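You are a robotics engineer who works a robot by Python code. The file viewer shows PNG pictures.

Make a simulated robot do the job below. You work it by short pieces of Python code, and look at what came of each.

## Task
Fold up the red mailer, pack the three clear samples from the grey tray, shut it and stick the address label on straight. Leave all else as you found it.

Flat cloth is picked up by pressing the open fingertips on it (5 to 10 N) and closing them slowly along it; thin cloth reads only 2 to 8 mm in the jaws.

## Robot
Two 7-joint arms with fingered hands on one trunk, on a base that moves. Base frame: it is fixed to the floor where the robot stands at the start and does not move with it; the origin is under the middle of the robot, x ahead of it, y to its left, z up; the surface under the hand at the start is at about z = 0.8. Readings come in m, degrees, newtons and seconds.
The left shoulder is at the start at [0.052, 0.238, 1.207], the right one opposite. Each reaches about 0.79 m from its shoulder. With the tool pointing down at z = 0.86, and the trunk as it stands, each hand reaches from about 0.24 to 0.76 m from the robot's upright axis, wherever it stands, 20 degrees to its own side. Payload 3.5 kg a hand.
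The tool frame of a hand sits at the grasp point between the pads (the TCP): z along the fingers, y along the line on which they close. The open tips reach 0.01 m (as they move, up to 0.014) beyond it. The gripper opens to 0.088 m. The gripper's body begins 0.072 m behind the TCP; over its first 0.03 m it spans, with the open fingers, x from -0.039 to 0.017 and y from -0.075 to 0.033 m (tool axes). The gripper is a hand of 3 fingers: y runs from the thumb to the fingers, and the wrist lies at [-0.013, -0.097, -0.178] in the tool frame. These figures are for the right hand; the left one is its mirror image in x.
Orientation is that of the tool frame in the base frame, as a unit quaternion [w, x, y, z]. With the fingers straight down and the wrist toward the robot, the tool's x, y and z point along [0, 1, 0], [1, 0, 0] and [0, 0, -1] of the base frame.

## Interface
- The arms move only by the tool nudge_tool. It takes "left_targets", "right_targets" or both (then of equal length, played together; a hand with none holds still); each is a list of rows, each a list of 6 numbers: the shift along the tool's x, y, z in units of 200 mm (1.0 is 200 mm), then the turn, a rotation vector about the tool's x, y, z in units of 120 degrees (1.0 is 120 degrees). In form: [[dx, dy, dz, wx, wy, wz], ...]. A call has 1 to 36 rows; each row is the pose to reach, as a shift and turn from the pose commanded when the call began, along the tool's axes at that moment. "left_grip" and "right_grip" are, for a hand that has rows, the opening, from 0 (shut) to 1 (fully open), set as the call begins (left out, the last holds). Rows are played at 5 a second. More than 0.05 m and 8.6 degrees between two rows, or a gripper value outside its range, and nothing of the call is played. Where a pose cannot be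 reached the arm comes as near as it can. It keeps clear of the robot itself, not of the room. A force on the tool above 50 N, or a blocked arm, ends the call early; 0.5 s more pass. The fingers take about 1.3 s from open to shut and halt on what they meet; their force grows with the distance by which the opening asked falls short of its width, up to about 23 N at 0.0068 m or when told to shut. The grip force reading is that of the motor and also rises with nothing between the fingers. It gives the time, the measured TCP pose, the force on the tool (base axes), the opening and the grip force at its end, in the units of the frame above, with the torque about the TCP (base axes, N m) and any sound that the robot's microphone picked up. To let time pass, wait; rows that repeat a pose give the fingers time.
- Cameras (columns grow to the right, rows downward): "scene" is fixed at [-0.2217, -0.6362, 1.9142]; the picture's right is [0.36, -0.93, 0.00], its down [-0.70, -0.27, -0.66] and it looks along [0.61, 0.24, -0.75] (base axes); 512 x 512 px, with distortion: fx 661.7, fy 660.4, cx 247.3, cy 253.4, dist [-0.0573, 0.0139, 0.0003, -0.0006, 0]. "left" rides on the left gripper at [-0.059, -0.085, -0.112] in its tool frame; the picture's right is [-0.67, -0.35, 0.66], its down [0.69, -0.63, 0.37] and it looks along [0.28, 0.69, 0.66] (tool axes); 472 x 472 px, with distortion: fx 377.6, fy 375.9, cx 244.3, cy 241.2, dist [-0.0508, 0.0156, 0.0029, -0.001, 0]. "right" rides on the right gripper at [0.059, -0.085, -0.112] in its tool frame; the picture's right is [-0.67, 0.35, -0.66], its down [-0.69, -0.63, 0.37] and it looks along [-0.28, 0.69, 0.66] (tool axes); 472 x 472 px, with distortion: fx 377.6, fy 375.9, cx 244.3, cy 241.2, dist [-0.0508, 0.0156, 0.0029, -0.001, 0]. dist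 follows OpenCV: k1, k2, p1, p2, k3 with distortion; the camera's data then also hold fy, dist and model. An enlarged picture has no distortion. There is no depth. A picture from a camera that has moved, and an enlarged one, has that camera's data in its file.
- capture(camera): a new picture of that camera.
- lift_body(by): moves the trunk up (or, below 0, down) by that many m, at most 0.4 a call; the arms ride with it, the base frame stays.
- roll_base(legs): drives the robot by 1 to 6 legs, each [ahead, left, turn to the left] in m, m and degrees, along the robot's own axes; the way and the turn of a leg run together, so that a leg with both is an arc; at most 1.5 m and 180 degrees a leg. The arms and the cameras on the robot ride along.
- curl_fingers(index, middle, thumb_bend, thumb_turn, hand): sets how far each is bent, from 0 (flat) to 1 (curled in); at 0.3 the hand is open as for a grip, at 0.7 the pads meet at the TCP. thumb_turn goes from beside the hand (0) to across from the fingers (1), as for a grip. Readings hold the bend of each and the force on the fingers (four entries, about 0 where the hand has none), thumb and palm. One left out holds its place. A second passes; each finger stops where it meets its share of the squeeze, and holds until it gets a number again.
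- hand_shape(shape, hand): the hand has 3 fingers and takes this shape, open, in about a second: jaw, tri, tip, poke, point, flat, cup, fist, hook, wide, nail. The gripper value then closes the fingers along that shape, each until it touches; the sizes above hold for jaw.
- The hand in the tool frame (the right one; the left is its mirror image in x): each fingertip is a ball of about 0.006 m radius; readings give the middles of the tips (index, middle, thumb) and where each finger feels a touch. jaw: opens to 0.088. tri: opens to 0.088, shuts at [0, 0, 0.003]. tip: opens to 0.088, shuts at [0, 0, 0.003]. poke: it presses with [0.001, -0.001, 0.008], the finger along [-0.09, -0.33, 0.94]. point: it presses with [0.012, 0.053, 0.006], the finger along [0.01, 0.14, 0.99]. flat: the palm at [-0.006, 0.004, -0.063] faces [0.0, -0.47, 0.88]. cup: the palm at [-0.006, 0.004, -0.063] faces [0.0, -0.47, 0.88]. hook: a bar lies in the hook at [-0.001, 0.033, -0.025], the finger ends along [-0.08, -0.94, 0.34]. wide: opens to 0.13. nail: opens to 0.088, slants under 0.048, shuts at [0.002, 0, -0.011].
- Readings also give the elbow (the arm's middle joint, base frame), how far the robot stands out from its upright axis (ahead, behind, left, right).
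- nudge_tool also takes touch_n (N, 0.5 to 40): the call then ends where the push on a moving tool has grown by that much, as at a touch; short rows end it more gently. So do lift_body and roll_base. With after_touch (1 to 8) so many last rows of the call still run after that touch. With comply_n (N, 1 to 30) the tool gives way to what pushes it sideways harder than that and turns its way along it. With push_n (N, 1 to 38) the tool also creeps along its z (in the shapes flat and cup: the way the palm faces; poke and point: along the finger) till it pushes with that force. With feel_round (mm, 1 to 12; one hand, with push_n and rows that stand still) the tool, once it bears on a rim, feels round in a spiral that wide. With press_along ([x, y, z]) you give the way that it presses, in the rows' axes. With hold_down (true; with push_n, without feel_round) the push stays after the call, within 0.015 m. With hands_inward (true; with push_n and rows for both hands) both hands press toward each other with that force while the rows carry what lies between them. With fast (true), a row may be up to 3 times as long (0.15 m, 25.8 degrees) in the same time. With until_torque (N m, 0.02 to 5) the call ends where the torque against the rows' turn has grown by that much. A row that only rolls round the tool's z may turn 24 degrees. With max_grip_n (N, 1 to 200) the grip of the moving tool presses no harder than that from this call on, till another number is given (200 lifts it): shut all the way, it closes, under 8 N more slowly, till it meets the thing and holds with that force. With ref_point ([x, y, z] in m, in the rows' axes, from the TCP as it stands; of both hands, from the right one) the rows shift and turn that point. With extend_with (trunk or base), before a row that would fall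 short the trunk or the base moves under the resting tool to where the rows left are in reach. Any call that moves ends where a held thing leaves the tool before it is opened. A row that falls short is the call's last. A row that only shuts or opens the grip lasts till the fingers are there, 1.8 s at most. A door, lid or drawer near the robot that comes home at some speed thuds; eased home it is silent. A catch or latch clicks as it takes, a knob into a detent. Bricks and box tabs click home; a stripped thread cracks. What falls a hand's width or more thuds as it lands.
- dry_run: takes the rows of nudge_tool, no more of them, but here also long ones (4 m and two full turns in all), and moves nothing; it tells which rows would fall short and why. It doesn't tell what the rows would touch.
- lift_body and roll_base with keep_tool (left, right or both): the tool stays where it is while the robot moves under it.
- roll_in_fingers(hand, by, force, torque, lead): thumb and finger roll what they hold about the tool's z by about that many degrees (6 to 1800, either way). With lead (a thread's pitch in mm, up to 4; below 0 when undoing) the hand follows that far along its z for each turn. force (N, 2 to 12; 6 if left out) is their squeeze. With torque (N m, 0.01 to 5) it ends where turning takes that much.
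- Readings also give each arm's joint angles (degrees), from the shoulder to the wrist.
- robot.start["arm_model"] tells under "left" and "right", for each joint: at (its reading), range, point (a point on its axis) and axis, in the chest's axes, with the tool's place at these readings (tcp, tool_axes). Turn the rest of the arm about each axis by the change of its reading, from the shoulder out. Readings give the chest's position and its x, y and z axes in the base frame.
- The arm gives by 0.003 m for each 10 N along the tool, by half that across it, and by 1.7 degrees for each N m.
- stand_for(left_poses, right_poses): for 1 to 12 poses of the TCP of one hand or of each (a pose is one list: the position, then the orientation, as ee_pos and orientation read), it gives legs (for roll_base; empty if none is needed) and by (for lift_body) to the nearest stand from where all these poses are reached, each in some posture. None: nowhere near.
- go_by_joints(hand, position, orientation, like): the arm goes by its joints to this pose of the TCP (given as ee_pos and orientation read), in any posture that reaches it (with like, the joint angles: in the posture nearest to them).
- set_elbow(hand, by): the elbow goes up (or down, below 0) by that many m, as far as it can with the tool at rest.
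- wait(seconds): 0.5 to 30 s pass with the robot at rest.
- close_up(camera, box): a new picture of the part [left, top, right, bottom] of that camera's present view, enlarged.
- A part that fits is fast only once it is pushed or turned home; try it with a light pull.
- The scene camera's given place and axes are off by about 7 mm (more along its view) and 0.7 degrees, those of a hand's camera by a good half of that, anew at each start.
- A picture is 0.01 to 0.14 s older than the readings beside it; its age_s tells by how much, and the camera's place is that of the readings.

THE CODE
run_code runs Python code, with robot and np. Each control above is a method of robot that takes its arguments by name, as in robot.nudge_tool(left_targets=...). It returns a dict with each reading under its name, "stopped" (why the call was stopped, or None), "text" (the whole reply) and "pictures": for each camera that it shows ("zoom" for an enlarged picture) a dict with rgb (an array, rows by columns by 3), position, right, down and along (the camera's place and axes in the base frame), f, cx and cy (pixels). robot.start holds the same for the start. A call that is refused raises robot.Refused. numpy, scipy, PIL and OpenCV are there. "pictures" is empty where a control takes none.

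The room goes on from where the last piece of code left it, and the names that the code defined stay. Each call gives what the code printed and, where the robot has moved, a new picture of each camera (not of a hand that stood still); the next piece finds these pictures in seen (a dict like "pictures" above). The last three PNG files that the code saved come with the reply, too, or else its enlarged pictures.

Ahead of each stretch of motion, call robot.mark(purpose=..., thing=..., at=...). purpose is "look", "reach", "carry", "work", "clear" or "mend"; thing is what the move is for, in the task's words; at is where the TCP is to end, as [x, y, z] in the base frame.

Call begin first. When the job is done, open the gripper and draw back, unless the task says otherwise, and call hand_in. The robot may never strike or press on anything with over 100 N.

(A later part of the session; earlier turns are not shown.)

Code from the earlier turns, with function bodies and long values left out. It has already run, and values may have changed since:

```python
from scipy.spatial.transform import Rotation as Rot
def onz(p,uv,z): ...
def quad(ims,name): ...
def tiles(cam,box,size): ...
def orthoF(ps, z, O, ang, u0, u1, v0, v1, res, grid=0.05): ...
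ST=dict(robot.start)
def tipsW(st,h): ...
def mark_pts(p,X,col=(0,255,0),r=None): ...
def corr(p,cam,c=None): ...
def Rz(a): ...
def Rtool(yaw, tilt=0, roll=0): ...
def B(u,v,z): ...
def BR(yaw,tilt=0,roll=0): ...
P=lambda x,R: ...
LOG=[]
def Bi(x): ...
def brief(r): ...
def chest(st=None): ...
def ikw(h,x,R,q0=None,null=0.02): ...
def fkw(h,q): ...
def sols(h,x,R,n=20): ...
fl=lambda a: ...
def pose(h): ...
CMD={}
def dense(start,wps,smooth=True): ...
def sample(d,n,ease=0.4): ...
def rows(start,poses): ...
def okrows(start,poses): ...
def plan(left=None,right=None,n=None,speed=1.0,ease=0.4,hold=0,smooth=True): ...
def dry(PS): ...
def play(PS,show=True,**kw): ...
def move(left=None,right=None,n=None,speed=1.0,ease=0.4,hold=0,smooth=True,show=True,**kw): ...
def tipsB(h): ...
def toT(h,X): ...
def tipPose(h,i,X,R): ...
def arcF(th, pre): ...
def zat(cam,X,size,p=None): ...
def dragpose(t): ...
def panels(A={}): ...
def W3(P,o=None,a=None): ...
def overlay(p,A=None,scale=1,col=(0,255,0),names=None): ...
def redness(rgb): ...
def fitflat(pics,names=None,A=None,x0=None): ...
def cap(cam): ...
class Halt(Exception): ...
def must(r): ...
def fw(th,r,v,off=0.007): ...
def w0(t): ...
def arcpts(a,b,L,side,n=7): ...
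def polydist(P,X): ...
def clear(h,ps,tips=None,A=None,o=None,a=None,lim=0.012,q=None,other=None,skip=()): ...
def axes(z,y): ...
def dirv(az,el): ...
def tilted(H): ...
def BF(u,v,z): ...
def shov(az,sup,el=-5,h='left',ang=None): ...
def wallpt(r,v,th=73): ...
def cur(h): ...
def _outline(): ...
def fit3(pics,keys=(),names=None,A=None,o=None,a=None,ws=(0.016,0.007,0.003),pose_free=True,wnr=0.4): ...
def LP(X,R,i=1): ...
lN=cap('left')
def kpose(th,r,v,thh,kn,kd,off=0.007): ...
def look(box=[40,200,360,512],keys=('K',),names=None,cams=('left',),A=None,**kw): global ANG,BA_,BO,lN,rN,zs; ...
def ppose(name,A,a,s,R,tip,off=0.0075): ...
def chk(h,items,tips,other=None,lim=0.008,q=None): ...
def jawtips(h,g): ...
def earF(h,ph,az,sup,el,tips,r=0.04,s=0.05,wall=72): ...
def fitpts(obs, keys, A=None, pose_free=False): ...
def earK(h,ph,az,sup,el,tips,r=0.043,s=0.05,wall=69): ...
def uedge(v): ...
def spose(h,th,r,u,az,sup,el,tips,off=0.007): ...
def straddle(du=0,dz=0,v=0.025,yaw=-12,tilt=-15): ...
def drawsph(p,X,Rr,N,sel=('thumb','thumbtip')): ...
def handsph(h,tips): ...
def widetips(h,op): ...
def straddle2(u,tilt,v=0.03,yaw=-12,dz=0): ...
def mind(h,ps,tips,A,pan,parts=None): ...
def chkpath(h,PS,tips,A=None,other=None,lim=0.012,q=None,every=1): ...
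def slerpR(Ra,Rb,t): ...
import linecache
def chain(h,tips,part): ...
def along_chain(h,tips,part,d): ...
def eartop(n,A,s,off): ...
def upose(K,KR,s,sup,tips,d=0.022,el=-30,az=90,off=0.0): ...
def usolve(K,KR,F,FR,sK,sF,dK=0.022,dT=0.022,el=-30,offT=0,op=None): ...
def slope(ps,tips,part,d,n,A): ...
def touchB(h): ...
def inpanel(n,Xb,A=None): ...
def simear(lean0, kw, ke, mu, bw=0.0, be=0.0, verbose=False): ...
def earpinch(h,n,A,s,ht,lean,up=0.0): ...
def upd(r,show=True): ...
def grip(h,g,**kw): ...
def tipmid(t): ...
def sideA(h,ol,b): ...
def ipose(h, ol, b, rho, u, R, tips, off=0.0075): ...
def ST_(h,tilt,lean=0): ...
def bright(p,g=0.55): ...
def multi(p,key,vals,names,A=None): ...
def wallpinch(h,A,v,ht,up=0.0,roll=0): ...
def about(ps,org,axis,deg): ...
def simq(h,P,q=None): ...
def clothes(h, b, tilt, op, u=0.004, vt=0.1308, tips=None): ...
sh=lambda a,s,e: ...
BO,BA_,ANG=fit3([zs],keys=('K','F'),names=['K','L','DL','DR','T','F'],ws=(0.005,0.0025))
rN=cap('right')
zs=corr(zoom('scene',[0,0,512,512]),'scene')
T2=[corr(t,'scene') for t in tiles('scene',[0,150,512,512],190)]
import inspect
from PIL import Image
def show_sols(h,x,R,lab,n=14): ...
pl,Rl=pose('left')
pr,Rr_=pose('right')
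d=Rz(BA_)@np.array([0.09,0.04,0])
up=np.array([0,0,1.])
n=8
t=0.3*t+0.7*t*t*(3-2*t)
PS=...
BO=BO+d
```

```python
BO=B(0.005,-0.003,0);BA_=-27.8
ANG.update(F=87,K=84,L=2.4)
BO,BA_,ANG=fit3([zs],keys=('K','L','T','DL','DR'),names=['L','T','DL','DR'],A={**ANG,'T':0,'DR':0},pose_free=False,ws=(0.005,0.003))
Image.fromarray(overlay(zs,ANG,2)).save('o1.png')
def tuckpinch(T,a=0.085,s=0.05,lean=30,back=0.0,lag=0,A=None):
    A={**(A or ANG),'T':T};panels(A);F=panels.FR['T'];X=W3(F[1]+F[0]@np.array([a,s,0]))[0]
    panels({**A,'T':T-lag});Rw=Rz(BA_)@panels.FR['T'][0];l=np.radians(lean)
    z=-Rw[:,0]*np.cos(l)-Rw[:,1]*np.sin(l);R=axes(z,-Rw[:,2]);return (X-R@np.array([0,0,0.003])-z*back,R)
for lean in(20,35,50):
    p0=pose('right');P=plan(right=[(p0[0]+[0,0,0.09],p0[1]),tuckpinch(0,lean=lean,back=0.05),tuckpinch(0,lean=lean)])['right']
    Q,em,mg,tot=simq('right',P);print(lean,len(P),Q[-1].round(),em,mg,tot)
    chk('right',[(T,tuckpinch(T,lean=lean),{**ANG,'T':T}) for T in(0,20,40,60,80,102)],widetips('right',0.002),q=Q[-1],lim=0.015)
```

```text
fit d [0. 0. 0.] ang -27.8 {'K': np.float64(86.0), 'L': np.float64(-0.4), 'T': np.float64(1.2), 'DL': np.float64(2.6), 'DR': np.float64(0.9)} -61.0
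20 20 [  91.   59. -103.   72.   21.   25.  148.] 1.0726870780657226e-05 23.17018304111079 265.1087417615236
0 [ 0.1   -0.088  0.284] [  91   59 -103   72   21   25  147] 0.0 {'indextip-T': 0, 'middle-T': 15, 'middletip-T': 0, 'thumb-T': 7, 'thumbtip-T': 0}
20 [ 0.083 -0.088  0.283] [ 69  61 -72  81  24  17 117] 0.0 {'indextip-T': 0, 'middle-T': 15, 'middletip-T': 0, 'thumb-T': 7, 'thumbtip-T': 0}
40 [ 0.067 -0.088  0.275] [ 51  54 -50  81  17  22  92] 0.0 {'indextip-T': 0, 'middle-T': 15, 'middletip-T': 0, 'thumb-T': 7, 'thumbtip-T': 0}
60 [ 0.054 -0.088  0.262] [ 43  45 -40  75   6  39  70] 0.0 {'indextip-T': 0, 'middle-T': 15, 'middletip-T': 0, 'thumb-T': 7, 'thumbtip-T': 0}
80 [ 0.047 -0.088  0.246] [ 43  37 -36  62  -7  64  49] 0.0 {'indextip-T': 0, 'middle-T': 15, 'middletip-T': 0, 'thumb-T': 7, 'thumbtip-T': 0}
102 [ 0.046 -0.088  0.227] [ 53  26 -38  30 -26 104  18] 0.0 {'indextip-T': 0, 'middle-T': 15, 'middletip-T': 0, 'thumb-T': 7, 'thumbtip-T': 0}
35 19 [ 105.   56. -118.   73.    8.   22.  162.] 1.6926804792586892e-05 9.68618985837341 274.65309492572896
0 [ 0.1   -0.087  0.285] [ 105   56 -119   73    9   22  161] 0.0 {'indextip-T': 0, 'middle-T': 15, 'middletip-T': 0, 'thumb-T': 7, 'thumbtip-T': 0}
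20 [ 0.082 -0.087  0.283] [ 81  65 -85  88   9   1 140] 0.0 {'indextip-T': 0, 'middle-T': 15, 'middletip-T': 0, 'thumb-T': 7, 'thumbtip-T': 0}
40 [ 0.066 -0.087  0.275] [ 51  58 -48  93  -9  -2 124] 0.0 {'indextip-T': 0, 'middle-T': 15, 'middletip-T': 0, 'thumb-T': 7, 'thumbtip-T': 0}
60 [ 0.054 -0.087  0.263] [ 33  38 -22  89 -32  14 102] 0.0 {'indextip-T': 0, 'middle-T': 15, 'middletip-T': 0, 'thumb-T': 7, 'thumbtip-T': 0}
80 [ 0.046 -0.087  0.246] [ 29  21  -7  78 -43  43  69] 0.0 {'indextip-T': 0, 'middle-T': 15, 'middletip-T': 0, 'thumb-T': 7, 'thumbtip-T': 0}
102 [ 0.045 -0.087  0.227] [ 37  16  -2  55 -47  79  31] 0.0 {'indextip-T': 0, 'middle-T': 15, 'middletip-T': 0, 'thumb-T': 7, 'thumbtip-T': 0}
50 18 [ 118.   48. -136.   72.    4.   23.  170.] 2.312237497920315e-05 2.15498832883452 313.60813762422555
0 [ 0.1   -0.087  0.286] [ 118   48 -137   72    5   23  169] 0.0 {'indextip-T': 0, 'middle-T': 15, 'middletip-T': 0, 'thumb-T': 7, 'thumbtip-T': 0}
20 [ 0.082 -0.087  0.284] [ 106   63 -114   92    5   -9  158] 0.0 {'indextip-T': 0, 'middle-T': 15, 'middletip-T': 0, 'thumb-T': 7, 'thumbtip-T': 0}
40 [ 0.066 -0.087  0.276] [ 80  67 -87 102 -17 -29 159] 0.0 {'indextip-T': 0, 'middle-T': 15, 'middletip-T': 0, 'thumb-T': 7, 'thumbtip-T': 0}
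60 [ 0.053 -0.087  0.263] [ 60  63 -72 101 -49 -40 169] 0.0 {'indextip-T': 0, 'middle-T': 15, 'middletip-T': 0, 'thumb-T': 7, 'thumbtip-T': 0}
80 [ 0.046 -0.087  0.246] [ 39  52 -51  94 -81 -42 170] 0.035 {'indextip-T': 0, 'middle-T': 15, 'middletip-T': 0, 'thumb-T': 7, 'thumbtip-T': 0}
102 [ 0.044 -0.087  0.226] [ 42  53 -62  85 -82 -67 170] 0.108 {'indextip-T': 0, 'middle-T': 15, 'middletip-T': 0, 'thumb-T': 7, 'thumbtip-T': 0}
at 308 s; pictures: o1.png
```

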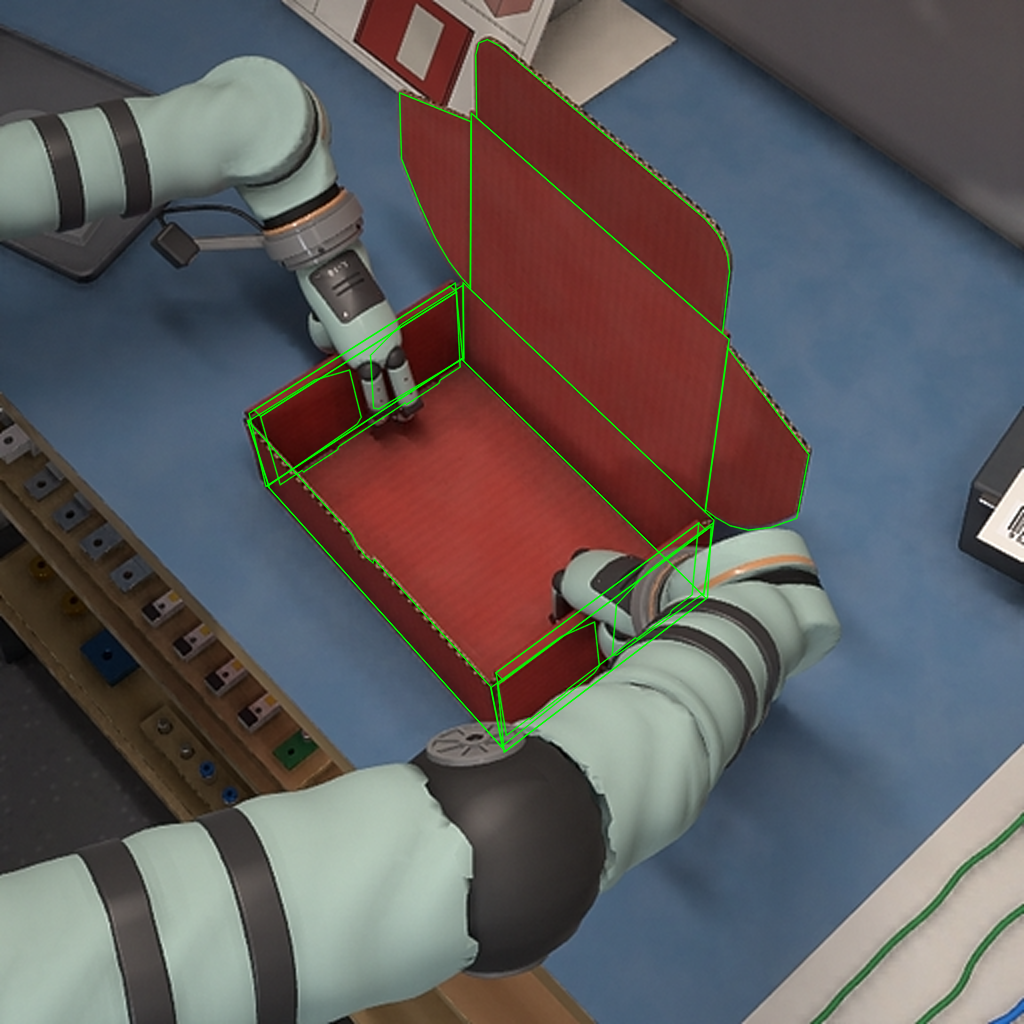

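```python
print(type(LOG),len(LOG),type(LOG[0]))
seenT=set()
for e in LOG:
    r=e if isinstance(e,dict) else e[-1]
    for h in('left','right'):
        t=r.get(h+'_fingertips') if isinstance(r,dict) else None
        if t is not None and t[0][1]>0.075: 
            k=(h,tuple(np.round(t,3).ravel()))
            if k not in seenT: seenT.add(k);print(h,np.round(t,4).tolist(),r.get('time_s'))
print([k for k in ST if k.startswith('right')])
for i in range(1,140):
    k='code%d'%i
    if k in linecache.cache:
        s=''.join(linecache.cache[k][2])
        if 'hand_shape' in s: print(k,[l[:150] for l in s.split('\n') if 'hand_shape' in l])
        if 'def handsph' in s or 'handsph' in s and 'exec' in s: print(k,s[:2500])
p0=pose('right');tp=lambda **k:tuckpinch(0,lean=28,**k)
pre=tp(back=0.06)
w1=(p0[0]+[0,0,0.085],p0[1]);w2=(B(0.03,-0.15,0.23),slerpR(p0[1],pre[1],0.55))
PSr=plan(right=[w1,w2,pre,tp()])
chkpath('right',PSr['right'],widetips('right',0.04),lim=0.02,other=('left',pose('left'),None));dry(PSr)
```

```text
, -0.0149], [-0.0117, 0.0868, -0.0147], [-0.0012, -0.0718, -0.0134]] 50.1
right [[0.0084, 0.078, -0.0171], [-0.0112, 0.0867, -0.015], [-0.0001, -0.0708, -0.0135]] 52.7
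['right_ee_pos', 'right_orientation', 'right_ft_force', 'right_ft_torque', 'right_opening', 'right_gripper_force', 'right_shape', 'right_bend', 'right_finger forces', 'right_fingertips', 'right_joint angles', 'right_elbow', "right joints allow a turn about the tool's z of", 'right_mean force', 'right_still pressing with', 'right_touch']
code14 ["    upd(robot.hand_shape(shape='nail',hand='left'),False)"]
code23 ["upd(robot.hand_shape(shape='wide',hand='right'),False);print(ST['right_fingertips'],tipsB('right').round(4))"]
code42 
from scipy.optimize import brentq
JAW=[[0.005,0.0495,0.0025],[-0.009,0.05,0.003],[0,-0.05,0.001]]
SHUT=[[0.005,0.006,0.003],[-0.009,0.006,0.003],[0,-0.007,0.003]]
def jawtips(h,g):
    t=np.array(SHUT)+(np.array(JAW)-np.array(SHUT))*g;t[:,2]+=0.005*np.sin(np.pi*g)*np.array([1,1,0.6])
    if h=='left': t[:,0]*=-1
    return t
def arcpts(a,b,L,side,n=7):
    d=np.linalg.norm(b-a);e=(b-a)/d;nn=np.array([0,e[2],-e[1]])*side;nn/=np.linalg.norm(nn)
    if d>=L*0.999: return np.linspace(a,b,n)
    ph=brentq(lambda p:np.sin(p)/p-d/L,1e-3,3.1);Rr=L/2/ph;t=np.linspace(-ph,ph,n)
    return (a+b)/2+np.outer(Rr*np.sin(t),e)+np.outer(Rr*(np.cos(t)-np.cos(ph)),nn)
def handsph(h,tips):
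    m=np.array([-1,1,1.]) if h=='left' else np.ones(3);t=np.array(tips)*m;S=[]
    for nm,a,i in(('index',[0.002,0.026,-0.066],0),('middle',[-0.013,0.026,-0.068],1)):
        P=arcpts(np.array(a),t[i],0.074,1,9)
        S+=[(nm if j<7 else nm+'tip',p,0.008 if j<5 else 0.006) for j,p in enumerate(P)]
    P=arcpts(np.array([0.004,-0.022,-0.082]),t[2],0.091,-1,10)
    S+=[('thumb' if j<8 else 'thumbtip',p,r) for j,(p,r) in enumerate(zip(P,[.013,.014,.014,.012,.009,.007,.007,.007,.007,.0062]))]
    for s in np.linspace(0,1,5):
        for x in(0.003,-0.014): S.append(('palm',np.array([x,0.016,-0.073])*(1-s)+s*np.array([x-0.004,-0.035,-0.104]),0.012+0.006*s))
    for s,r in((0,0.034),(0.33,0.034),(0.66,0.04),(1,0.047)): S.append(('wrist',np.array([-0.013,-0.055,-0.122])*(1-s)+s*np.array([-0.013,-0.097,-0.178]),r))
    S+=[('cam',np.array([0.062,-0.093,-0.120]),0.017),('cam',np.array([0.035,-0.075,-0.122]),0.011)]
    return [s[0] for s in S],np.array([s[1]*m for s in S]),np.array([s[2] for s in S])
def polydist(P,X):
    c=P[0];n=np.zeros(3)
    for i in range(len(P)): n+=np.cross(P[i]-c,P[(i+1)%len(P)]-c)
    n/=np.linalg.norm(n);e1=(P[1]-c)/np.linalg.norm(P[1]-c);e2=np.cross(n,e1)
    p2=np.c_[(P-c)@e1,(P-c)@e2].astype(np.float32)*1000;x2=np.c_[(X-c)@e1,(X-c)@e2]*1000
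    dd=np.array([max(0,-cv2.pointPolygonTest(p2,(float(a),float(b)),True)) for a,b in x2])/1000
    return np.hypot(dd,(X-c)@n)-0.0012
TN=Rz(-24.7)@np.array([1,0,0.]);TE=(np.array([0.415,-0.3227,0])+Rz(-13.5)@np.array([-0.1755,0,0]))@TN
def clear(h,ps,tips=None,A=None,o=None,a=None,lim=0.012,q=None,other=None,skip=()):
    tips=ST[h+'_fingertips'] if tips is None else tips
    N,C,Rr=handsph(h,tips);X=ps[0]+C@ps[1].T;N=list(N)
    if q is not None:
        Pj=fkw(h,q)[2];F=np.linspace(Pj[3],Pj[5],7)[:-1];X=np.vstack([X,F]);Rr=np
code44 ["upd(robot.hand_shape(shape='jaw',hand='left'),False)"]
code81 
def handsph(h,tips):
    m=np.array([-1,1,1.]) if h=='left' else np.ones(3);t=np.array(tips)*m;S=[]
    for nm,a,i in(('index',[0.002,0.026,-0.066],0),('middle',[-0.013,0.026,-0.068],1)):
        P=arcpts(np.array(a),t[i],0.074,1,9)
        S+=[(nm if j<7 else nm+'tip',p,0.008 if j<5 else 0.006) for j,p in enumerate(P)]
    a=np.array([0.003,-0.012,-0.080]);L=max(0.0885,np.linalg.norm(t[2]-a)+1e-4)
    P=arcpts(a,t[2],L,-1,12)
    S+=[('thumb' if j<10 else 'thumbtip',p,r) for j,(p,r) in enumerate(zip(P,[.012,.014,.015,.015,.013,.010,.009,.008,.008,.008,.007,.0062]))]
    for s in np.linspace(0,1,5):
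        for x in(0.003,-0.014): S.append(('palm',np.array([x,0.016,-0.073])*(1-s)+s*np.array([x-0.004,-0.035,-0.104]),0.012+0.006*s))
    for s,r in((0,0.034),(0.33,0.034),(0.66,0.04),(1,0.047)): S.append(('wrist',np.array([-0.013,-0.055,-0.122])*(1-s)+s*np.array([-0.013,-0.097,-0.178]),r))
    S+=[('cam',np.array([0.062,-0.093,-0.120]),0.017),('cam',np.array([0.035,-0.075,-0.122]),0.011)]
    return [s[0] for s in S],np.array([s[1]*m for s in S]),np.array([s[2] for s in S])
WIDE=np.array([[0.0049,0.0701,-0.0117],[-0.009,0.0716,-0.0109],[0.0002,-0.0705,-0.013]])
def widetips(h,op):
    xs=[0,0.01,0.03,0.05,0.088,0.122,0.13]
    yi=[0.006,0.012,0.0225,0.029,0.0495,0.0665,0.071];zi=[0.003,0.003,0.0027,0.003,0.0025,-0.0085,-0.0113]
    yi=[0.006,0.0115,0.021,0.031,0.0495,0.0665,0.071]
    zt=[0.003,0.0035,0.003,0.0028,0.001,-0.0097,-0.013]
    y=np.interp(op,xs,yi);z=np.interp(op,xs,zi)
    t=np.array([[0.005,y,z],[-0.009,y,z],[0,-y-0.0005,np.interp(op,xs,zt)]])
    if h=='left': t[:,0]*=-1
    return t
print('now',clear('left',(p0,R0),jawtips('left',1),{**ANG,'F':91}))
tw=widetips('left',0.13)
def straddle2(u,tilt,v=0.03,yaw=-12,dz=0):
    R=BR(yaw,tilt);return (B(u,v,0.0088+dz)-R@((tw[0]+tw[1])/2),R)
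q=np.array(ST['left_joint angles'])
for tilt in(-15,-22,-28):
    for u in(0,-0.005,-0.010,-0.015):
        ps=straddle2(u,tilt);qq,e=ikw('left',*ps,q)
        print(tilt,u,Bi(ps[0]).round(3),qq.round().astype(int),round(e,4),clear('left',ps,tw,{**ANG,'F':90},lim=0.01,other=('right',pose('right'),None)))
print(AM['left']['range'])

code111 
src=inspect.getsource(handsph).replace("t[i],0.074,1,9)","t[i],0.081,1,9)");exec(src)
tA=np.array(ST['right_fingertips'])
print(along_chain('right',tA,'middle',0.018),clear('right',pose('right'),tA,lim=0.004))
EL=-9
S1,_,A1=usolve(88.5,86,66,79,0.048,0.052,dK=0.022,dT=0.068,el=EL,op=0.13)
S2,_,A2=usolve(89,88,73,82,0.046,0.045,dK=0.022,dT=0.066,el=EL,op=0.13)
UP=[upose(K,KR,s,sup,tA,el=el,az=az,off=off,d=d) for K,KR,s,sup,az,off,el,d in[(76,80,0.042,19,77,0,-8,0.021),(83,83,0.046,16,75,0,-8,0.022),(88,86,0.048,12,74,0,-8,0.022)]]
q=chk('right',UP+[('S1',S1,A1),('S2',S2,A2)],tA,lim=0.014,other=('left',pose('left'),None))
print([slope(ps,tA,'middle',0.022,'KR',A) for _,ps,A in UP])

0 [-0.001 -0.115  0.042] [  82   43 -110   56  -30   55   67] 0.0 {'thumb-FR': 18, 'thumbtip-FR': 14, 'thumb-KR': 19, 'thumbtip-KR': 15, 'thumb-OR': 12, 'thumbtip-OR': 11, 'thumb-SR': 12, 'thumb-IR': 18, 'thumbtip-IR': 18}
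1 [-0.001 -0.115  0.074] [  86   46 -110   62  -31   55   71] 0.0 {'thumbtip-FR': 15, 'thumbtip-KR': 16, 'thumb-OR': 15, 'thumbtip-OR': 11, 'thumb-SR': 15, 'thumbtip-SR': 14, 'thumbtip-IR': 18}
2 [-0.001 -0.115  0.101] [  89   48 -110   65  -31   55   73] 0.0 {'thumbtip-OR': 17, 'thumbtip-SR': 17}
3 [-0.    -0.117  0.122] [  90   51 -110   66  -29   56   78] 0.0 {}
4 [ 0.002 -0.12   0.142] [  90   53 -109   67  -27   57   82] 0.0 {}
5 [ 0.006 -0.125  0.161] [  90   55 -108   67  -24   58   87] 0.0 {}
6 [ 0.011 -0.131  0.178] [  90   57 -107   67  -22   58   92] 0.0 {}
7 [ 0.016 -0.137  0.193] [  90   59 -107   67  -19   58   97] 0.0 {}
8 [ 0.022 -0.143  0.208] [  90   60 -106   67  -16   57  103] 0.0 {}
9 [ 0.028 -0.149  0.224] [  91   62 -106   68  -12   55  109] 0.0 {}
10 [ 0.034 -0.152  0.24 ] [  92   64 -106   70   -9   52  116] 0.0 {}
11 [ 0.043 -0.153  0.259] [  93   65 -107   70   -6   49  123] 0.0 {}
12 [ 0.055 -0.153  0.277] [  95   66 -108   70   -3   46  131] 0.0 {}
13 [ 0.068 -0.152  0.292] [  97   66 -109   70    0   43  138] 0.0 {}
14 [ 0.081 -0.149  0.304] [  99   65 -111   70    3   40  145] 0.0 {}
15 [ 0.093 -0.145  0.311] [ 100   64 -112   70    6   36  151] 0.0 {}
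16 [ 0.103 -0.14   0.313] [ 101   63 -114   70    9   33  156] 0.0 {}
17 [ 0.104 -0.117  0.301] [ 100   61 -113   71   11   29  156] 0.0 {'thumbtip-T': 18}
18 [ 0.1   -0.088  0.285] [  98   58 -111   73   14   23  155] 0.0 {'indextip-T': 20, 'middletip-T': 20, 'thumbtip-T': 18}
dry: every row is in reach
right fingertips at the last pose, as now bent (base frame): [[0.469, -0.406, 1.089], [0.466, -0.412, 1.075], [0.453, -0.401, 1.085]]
at 308 s; pictures: scene
```

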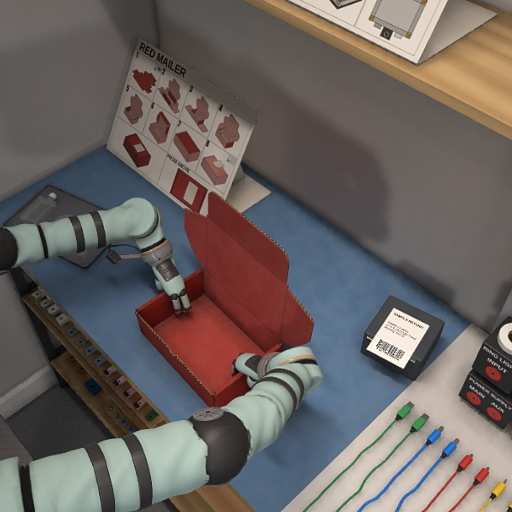

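```python
robot.mark(purpose='reach',thing='tuck flap of the red mailer',at=tp()[0].tolist())
P=[p0]*3+PSr['right'];pl=pose('left')
PL=[(pl[0]-[0,0,0.002],pl[1])]+[(pl[0]-[0,0,0.004],pl[1])]*(len(P)-1)
r=play({'right':P,'left':PL},right_grip=0.3)
lN=cap('left');rN=cap('right');zs=zat('scene',B(0.09,-0.03,0.24),200)
quad([mark_pts({**rN,'rgb':overlay(rN)},tipsW('right')),overlay(zs)],'o2.png');print(tipsB('right').round(4))
```

```text
t 313.3 stopped: None
  left box [0.0073 0.1209 0.0126] F [-1.  -0.1  9.4] op 0.0083 ff [2.8, 1.2, 0.0, 0.0, 6.4, 7.7] q [62, 13, -26, 30, 103, -87, -61]
  right box [ 0.0992 -0.0905  0.2836] F [-0.7 -0.1 -0.3] op 0.0399 ff [0.1, 0.1, 0.0, 0.1, 0.0, 0.1] q [98, 58, -111, 73, 16, 23, 154]
  | left_touch: [[-0.0053, 0.0039, 0.0027], [0.0093, 0.004, 0.0018], [-0.0007, -0.0048, 0.0029]]
  | left joints allow a turn about the tool's z of: [0.0, -170.0]
  | right joints allow a turn about the tool's z of: [20.0, -60.0]
  err right 0.0032 0.6 rows 22
  err left 0.0054 0.4 rows 22
Traceback (most recent call last):
  File "code164", line 6, in <module>
    quad([mark_pts({**rN,'rgb':overlay(rN)},tipsW('right')),overlay(zs)],'o2.png');print(tipsB('right').round(4))
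                                            ~~~~~^^^^^^^^^
TypeError: tipsW() missing 1 required positional argument: 'h'
at 313 s; pictures: scene, right, 716_zoom.png
```

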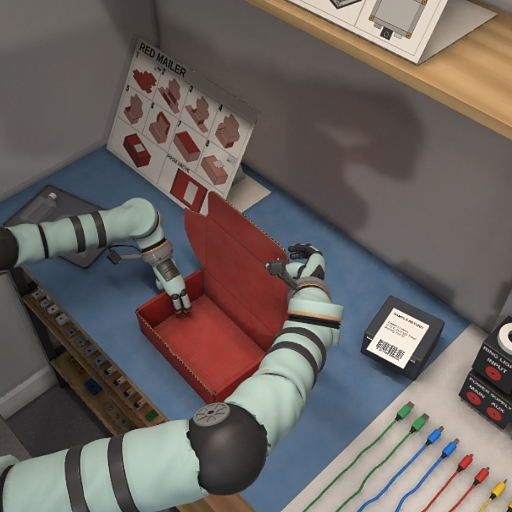

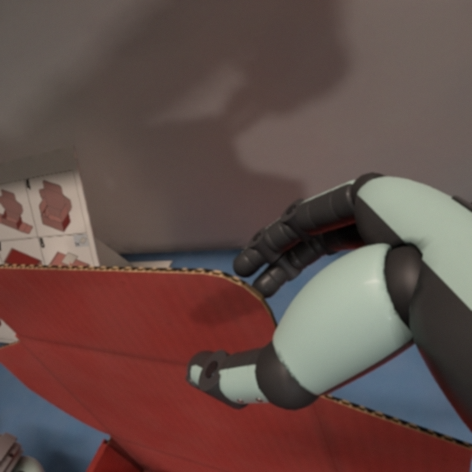

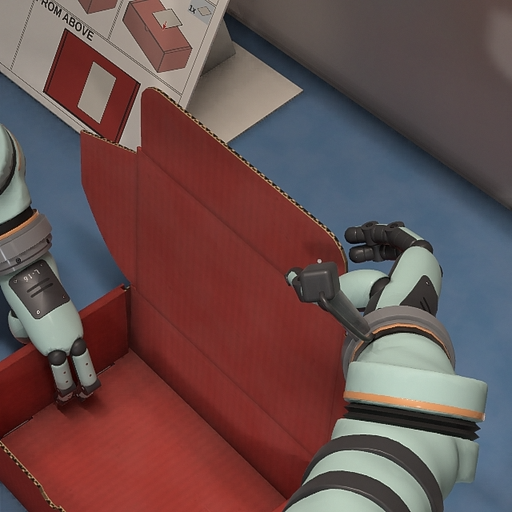

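```python
quad([overlay(rN),overlay(zs)],'o2.png');print(tipsB('right').round(4),[inpanel('T',t) for t in tipsB('right')])
FP=[tuckpinch(T,lean=28) for T in np.linspace(0,102,18)[1:]]
CMD['right']=tp()
dry(plan(right=FP,ease=0.3))
```

```text
[[ 0.1256 -0.086   0.2844]
 [ 0.1227 -0.0922  0.2726]
 [ 0.0722 -0.0893  0.285 ]] [array([ 0.086 ,  0.0526, -0.0264]), array([ 0.0922,  0.0406, -0.0242]), array([0.0893, 0.0502, 0.0269])]
dry: every row is in reach
right fingertips at the last pose, as now bent (base frame): [[0.412, -0.373, 1.052], [0.42, -0.385, 1.053], [0.421, -0.381, 1.0]]
at 313 s; pictures: scene, o2.png
```

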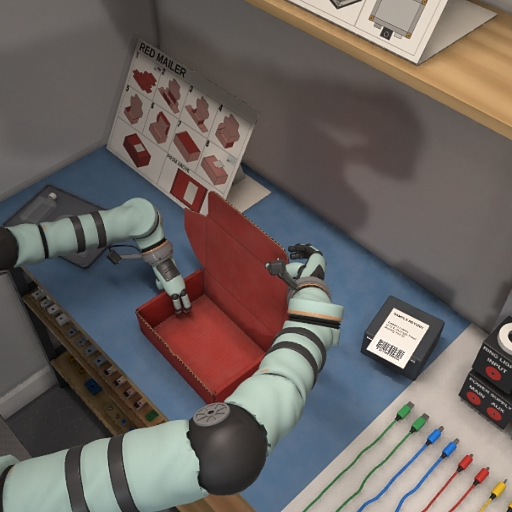

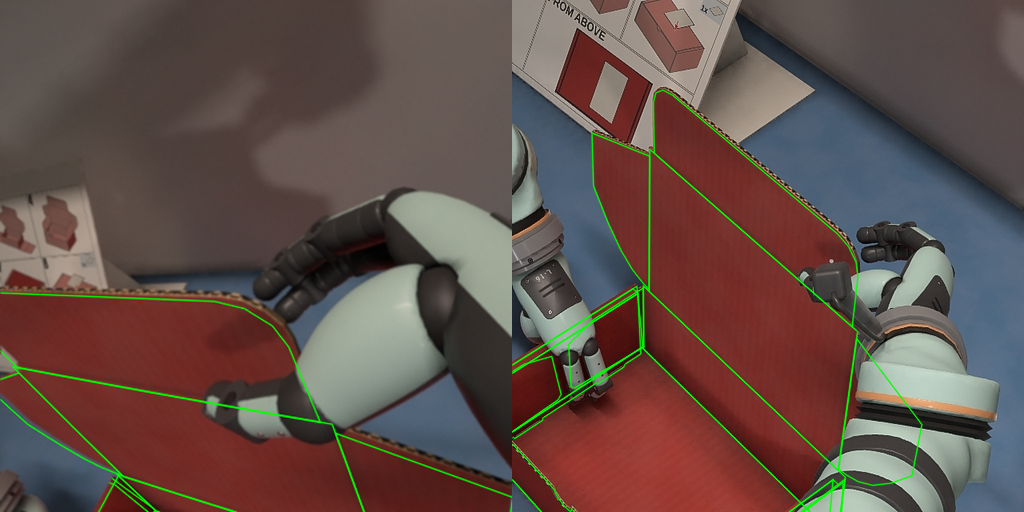

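```python
CMD.pop('right',None)
robot.mark(purpose='work',thing='tuck flap of the red mailer',at=FP[-1][0].tolist())
must(grip('right',0));print([inpanel('T',t) for t in tipsB('right')])
r=move(right=FP,ease=0.3)
lN=cap('left');rN=cap('right');zs=zat('scene',B(0.05,-0.0,0.17),260)
A_={**ANG,'T':102}
quad([overlay(rN,A_),overlay(zs,A_)],'o2.png');print([inpanel('T',t,A_) for t in tipsB('right')],r['right_ft_torque'])
```

```text
t 315.6 stopped: None
  left box [0.0074 0.1209 0.0126] F [-0.8  0.   9.8] op 0.0083 ff [2.8, 1.2, 0.0, 0.1, 6.4, 8.0] q [62, 13, -26, 30, 103, -87, -61]
  right box [ 0.0994 -0.0908  0.2837] F [-0.3  0.1  0.2] op 0.0002 ff [12.2, 5.5, 0.0, 0.1, 17.7, 0.0] q [98, 58, -111, 73, 16, 23, 154]
  | left_mean force: [-0.9, 1.06, 9.2]
  | left_touch: [[-0.0055, 0.004, 0.0018], [0.0092, 0.0037, 0.0016], [-0.001, -0.0051, 0.0034]]
  | right_mean force: [-0.02, 0.09, 0.06]
  | right_touch: [[0.0045, 0.0006, 0.0036], [-0.0091, -0.0006, 0.0035], [-0.0001, -0.003, 0.0015]]
  | right joints allow a turn about the tool's z of: [20.0, -60.0]
[array([ 0.0847,  0.0534, -0.0029]), array([ 0.093 ,  0.0401, -0.0045]), array([0.0888, 0.0499, 0.0071])]
t 319.1 stopped: None
  left box [0.0051 0.1208 0.0121] F [1.  1.  8.5] op 0.0084 ff [2.3, 0.8, 0.1, 0.1, 6.6, 7.6] q [62, 13, -26, 30, 103, -87, -61]
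  right box [ 0.0457 -0.0902  0.2302] F [-1.3 -5.1  8.7] op 0.0002 ff [18.2, 11.3, 0.1, 0.1, 21.1, 0.1] q [44, 25, -21, 46, -30, 87, 24]
  | left_touch: [[-0.005, 0.0039, 0.0015], [0.0092, 0.0029, 0.0017], [0.0003, -0.0061, 0.0033]]
  | right_touch: [[0.0057, 0.0052, 0.0044], [-0.0103, 0.003, 0.0035], [0.0052, 0.0021, -0.0003]]
  | right joints allow a turn about the tool's z of: [230.0, -40.0]
  err right 0.0044 0.8 rows 15
[array([ 0.0831,  0.0535, -0.0119]), array([ 0.0917,  0.04  , -0.0098]), array([ 0.0874,  0.0552, -0.0027])] [-0.01, -0.18, 0.05]
at 319 s; pictures: scene, right, o2.png
```

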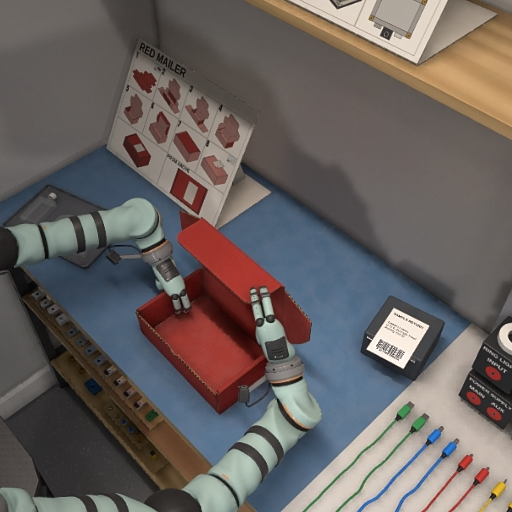

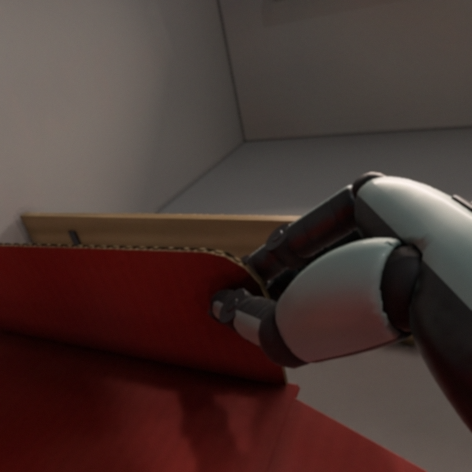

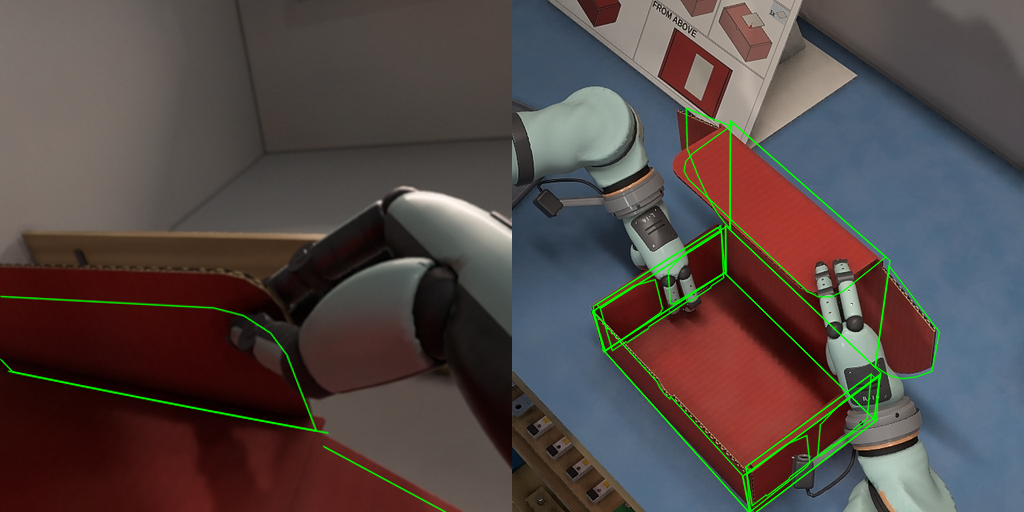

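```python
FLAT_TIP=np.array([0,0.089,-0.016])
def flatR(h,psi,pitch,roll=0):
    s=1 if h=='right' else -1
    f0=dirv(s*psi,0);n=dirv(s*(psi+90),0);f=f0*np.cos(np.radians(pitch))-np.array([0,0,1.])*np.sin(np.radians(pitch))
    if roll: n=Rot.from_rotvec(np.radians(roll*s)*f).apply(n)
    return Rz(BA_)@axes(0.47*f+0.88*n,0.88*f-0.47*n)
def flatpose0(h,Xb,psi,pitch):
    R=flatR(h,psi,pitch);return (B(*Xb)-R@FLAT_TIP,R)
for h,s in(('right',-1),('left',1)):
    for psi,pt,X in((22,20,(0.125,s*0.178,0.175)),(-4,20,(0.04,s*0.122,0.185)),(-4,20,(-0.03,s*0.122,0.115))):
        ps=flatpose0(h,X,psi,pt);q,e=ikw(h,*ps);print(h,psi,Bi(ps[0]).round(3),q.round(),round(e,3),sols(h,*ps,n=8)[:2])
p0=pose('right');WAIT_R=flatpose0('right',(0.11,-0.225,0.185),22,20)
w1=(p0[0]+[0,0,0.012],p0[1]);w2=(p0[0]-p0[1][:,2]*0.055+[0,0,0.022],slerpR(p0[1],WAIT_R[1],0.1))
w3=(B(0.02,-0.19,0.235),slerpR(p0[1],WAIT_R[1],0.5))
PSr=plan(right=[w1,w2,w3,WAIT_R])
chkpath('right',PSr['right'],widetips('right',0.04),A={**ANG,'T':60},lim=0.02);dry(PSr)
```

```text
right 22 [ 0.042 -0.151  0.199] [ 66.  69. -84.  85.  27.  18. 146.] 0.0 [(50, [35, 52, -28, 84, 114, -35, 58], [-0.34, -0.42, 0.25]), (45, [31, 22, 10, 84, 92, -73, 68], [-0.34, -0.31, 0.16])]
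right -4 [-0.023 -0.061  0.209] [ 15.   3.  -4. 118.  31. -65. 109.] 0.0 [(24, [23, 33, -26, 118, 22, -58, 148], [-0.38, -0.35, 0.16]), (13, [68, 63, -87, 120, 151, 61, 5], [-0.27, -0.41, 0.37])]
right -4 [-0.093 -0.061  0.139] [ -3.   1. -10. 122.  27. -50.  98.] 0.0 [(22, [-1, 9, -15, 122, 21, -48, 110], [-0.52, -0.26, 0.1]), (20, [61, 59, -97, 124, 130, 75, 9], [-0.28, -0.41, 0.33])]
left 22 [0.042 0.151 0.199] [ 72.  18.   2.   4. 121. -81.  22.] 0.074 [(45, [82, 55, -102, 80, 54, 21, 126], [-0.28, 0.44, 0.4]), (35, [88, 53, -112, 80, 65, 26, 118], [-0.27, 0.43, 0.42])]
left -4 [-0.023  0.061  0.209] [ 19. -12.  -8. 110.  25. -64. 100.] 0.0 [(32, [83, 47, -99, 112, 8, -64, -133], [-0.26, 0.41, 0.39]), (22, [21, -1, -15, 110, 23, -62, 114], [-0.43, 0.25, 0.12])]
left -4 [-0.093  0.061  0.139] [ -2. -18. -11. 115.  26. -52.  80.] 0.0 [(27, [81, 41, -113, 117, 2, -82, -115], [-0.25, 0.39, 0.36]), (27, [73, 44, -104, 117, 0, -78, -125], [-0.27, 0.41, 0.33])]
0 [ 0.044 -0.095  0.244] [ 42  26 -21  51 -29  82  28] 0.0 {'index-T': 8, 'indextip-T': -4, 'middle-T': 9, 'middletip-T': -2}
1 [ 0.028 -0.122  0.248] [ 36  31 -19  61 -25  74  37] 0.0 {'indextip-T': 18, 'middletip-T': 16}
2 [ 0.02  -0.143  0.248] [ 32  34 -18  68 -21  68  45] 0.0 {}
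3 [ 0.019 -0.155  0.247] [ 30  36 -18  71 -17  62  53] 0.0 {}
4 [ 0.018 -0.166  0.246] [ 28  39 -18  75 -14  55  61] 0.0 {}
5 [ 0.018 -0.175  0.243] [ 26  42 -19  78 -10  49  69] 0.0 {}
6 [ 0.018 -0.183  0.24 ] [ 25  45 -20  81  -6  42  77] 0.0 {}
7 [ 0.019 -0.188  0.237] [ 25  49 -22  84  -3  36  86] 0.0 {}
8 [ 0.02  -0.191  0.234] [ 25  52 -25  86   1  30  94] 0.0 {}
9 [ 0.022 -0.193  0.231] [ 27  57 -29  88   5  25 103] 0.0 {}
10 [ 0.023 -0.195  0.228] [ 29  61 -34  89   9  22 111] 0.0 {}
11 [ 0.024 -0.196  0.224] [ 33  65 -41  90  12  19 119] 0.0 {}
12 [ 0.024 -0.197  0.221] [ 38  69 -48  90  15  19 127] 0.0 {}
13 [ 0.025 -0.198  0.218] [ 44  72 -56  89  16  19 134] 0.0 {}
14 [ 0.026 -0.198  0.215] [ 51  74 -65  89  17  20 141] 0.0 {}
15 [ 0.027 -0.198  0.212] [ 57  75 -73  88  16  22 148] 0.0 {}
16 [ 0.027 -0.198  0.209] [ 62  75 -80  87  16  24 153] 0.0 {}
dry: every row is in reach
right fingertips at the last pose, as now bent (base frame): [[0.359, -0.47, 1.013], [0.351, -0.469, 0.999], [0.349, -0.469, 1.016]]
at 319 s; pictures: scene
```

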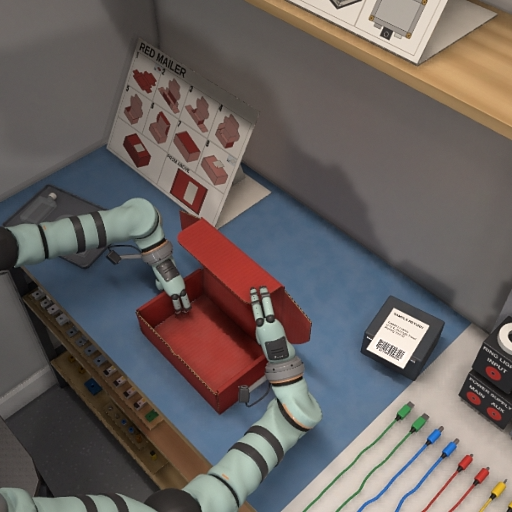

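```python
robot.mark(purpose='clear',thing='tuck flap of the red mailer',at=WAIT_R[0].tolist())
P=[(p0[0]+[0,0,0.004],p0[1]),(p0[0]+[0,0,0.008],p0[1]),w1]+PSr['right']
CMD.pop('right',None)
r=play({'right':P},right_grip=0.35)
upd(robot.hand_shape(shape='flat',hand='right'),False);print(ST['right_fingertips'],ST['right_bend'],tipsB('right').round(4))
zs=zat('scene',B(0.03,-0.0,0.15),280);rN=cap('right')
BO,BA_,ANG=fit3([zs],keys=('L','T'),names=['L','T','DL','DR'],A={**ANG,'T':45},pose_free=False)
Image.fromarray(overlay(zs,ANG,2)).save('o1.png')
```

```text
t 324.1 stopped: None
  left box [0.0058 0.12   0.0103] F [-2.   1.4 10.5] op 0.0083 ff [2.3, 0.7, 0.0, 0.0, 6.6, 8.5] q [62, 13, -26, 29, 103, -87, -62]
  right box [ 0.0267 -0.1963  0.2075] F [-0.5 -0.1  0.7] op 0.0455 ff [0.0, 0.1, 0.0, 0.0, 0.1, 0.0] q [63, 76, -82, 89, 16, 21, 155]
  | left_touch: [[-0.0044, 0.0036, 0.0018], [0.0089, 0.003, 0.0019], [-0.0008, -0.0062, 0.0036]]
  | right joints allow a turn about the tool's z of: [10.0, -90.0]
  err right 0.0025 1.1 rows 20
[[0.0093, 0.0793, -0.0179], [-0.0095, 0.0868, -0.014], [0.04, 0.0429, -0.0364]] [0.02, 0.02, 0.72, 0.18] [[ 0.1028 -0.2229  0.1942]
 [ 0.1039 -0.2227  0.1736]
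 [ 0.0773 -0.2321  0.2375]]
fit d [0. 0. 0.] ang -27.8 {'L': np.float64(-2.5), 'T': np.float64(46.0)} -18.4
at 325 s; pictures: scene, right, o1.png
```

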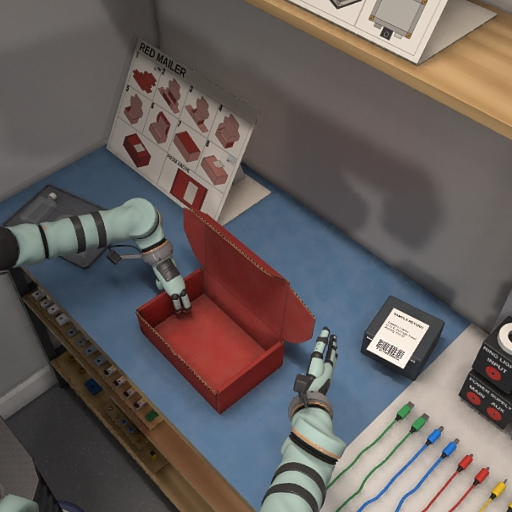

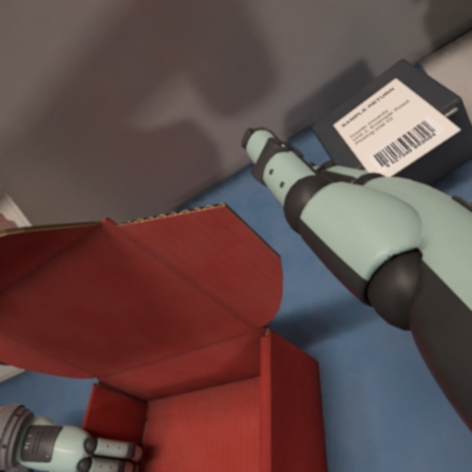

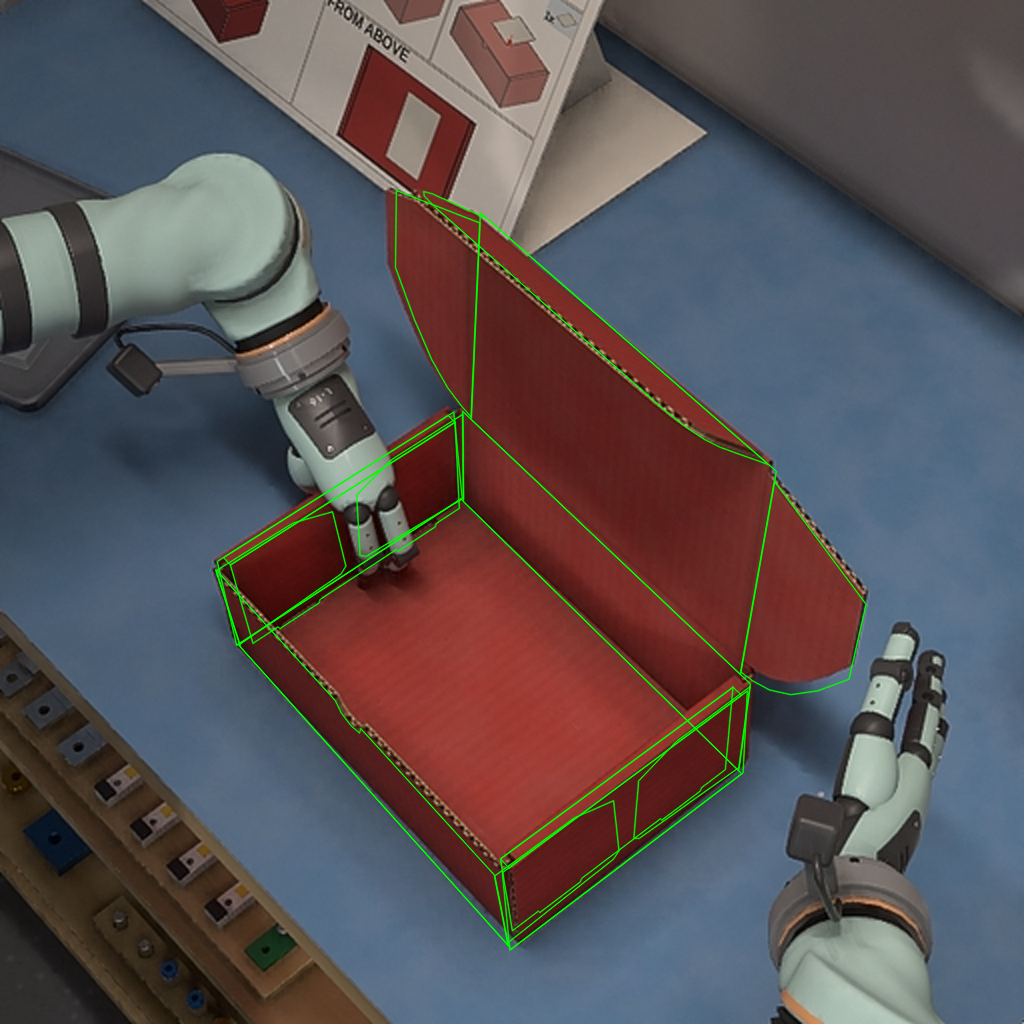

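```python
T3=[corr(t,'scene') for t in tiles('scene',[5,180,130,270],86)]
print(len(T3))
orthoF(T3,0.803,[0,0],0,0.49,0.73,0.02,0.33,0.0003,0.02).save('t.png')
ps=[corr(t,'scene') for t in T2]
orthoF(ps,0.803,[0,0],0,0.49,0.73,0.02,0.33,0.0003,0.02).save('t2.png')
z0=zat('scene',np.array([0.6,0.17,0.81]),110);Image.fromarray(bright(z0,0.7)['rgb']).resize((1024,1024),Image.LANCZOS).save('t3.png')
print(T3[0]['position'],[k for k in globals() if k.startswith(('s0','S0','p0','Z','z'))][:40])
```

```text
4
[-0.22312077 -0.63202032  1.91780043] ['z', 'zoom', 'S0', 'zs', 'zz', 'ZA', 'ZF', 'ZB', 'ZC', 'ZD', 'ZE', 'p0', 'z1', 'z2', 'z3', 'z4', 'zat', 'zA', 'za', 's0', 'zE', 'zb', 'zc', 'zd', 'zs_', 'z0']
at 325 s; pictures: t.png, t2.png, t3.png
```

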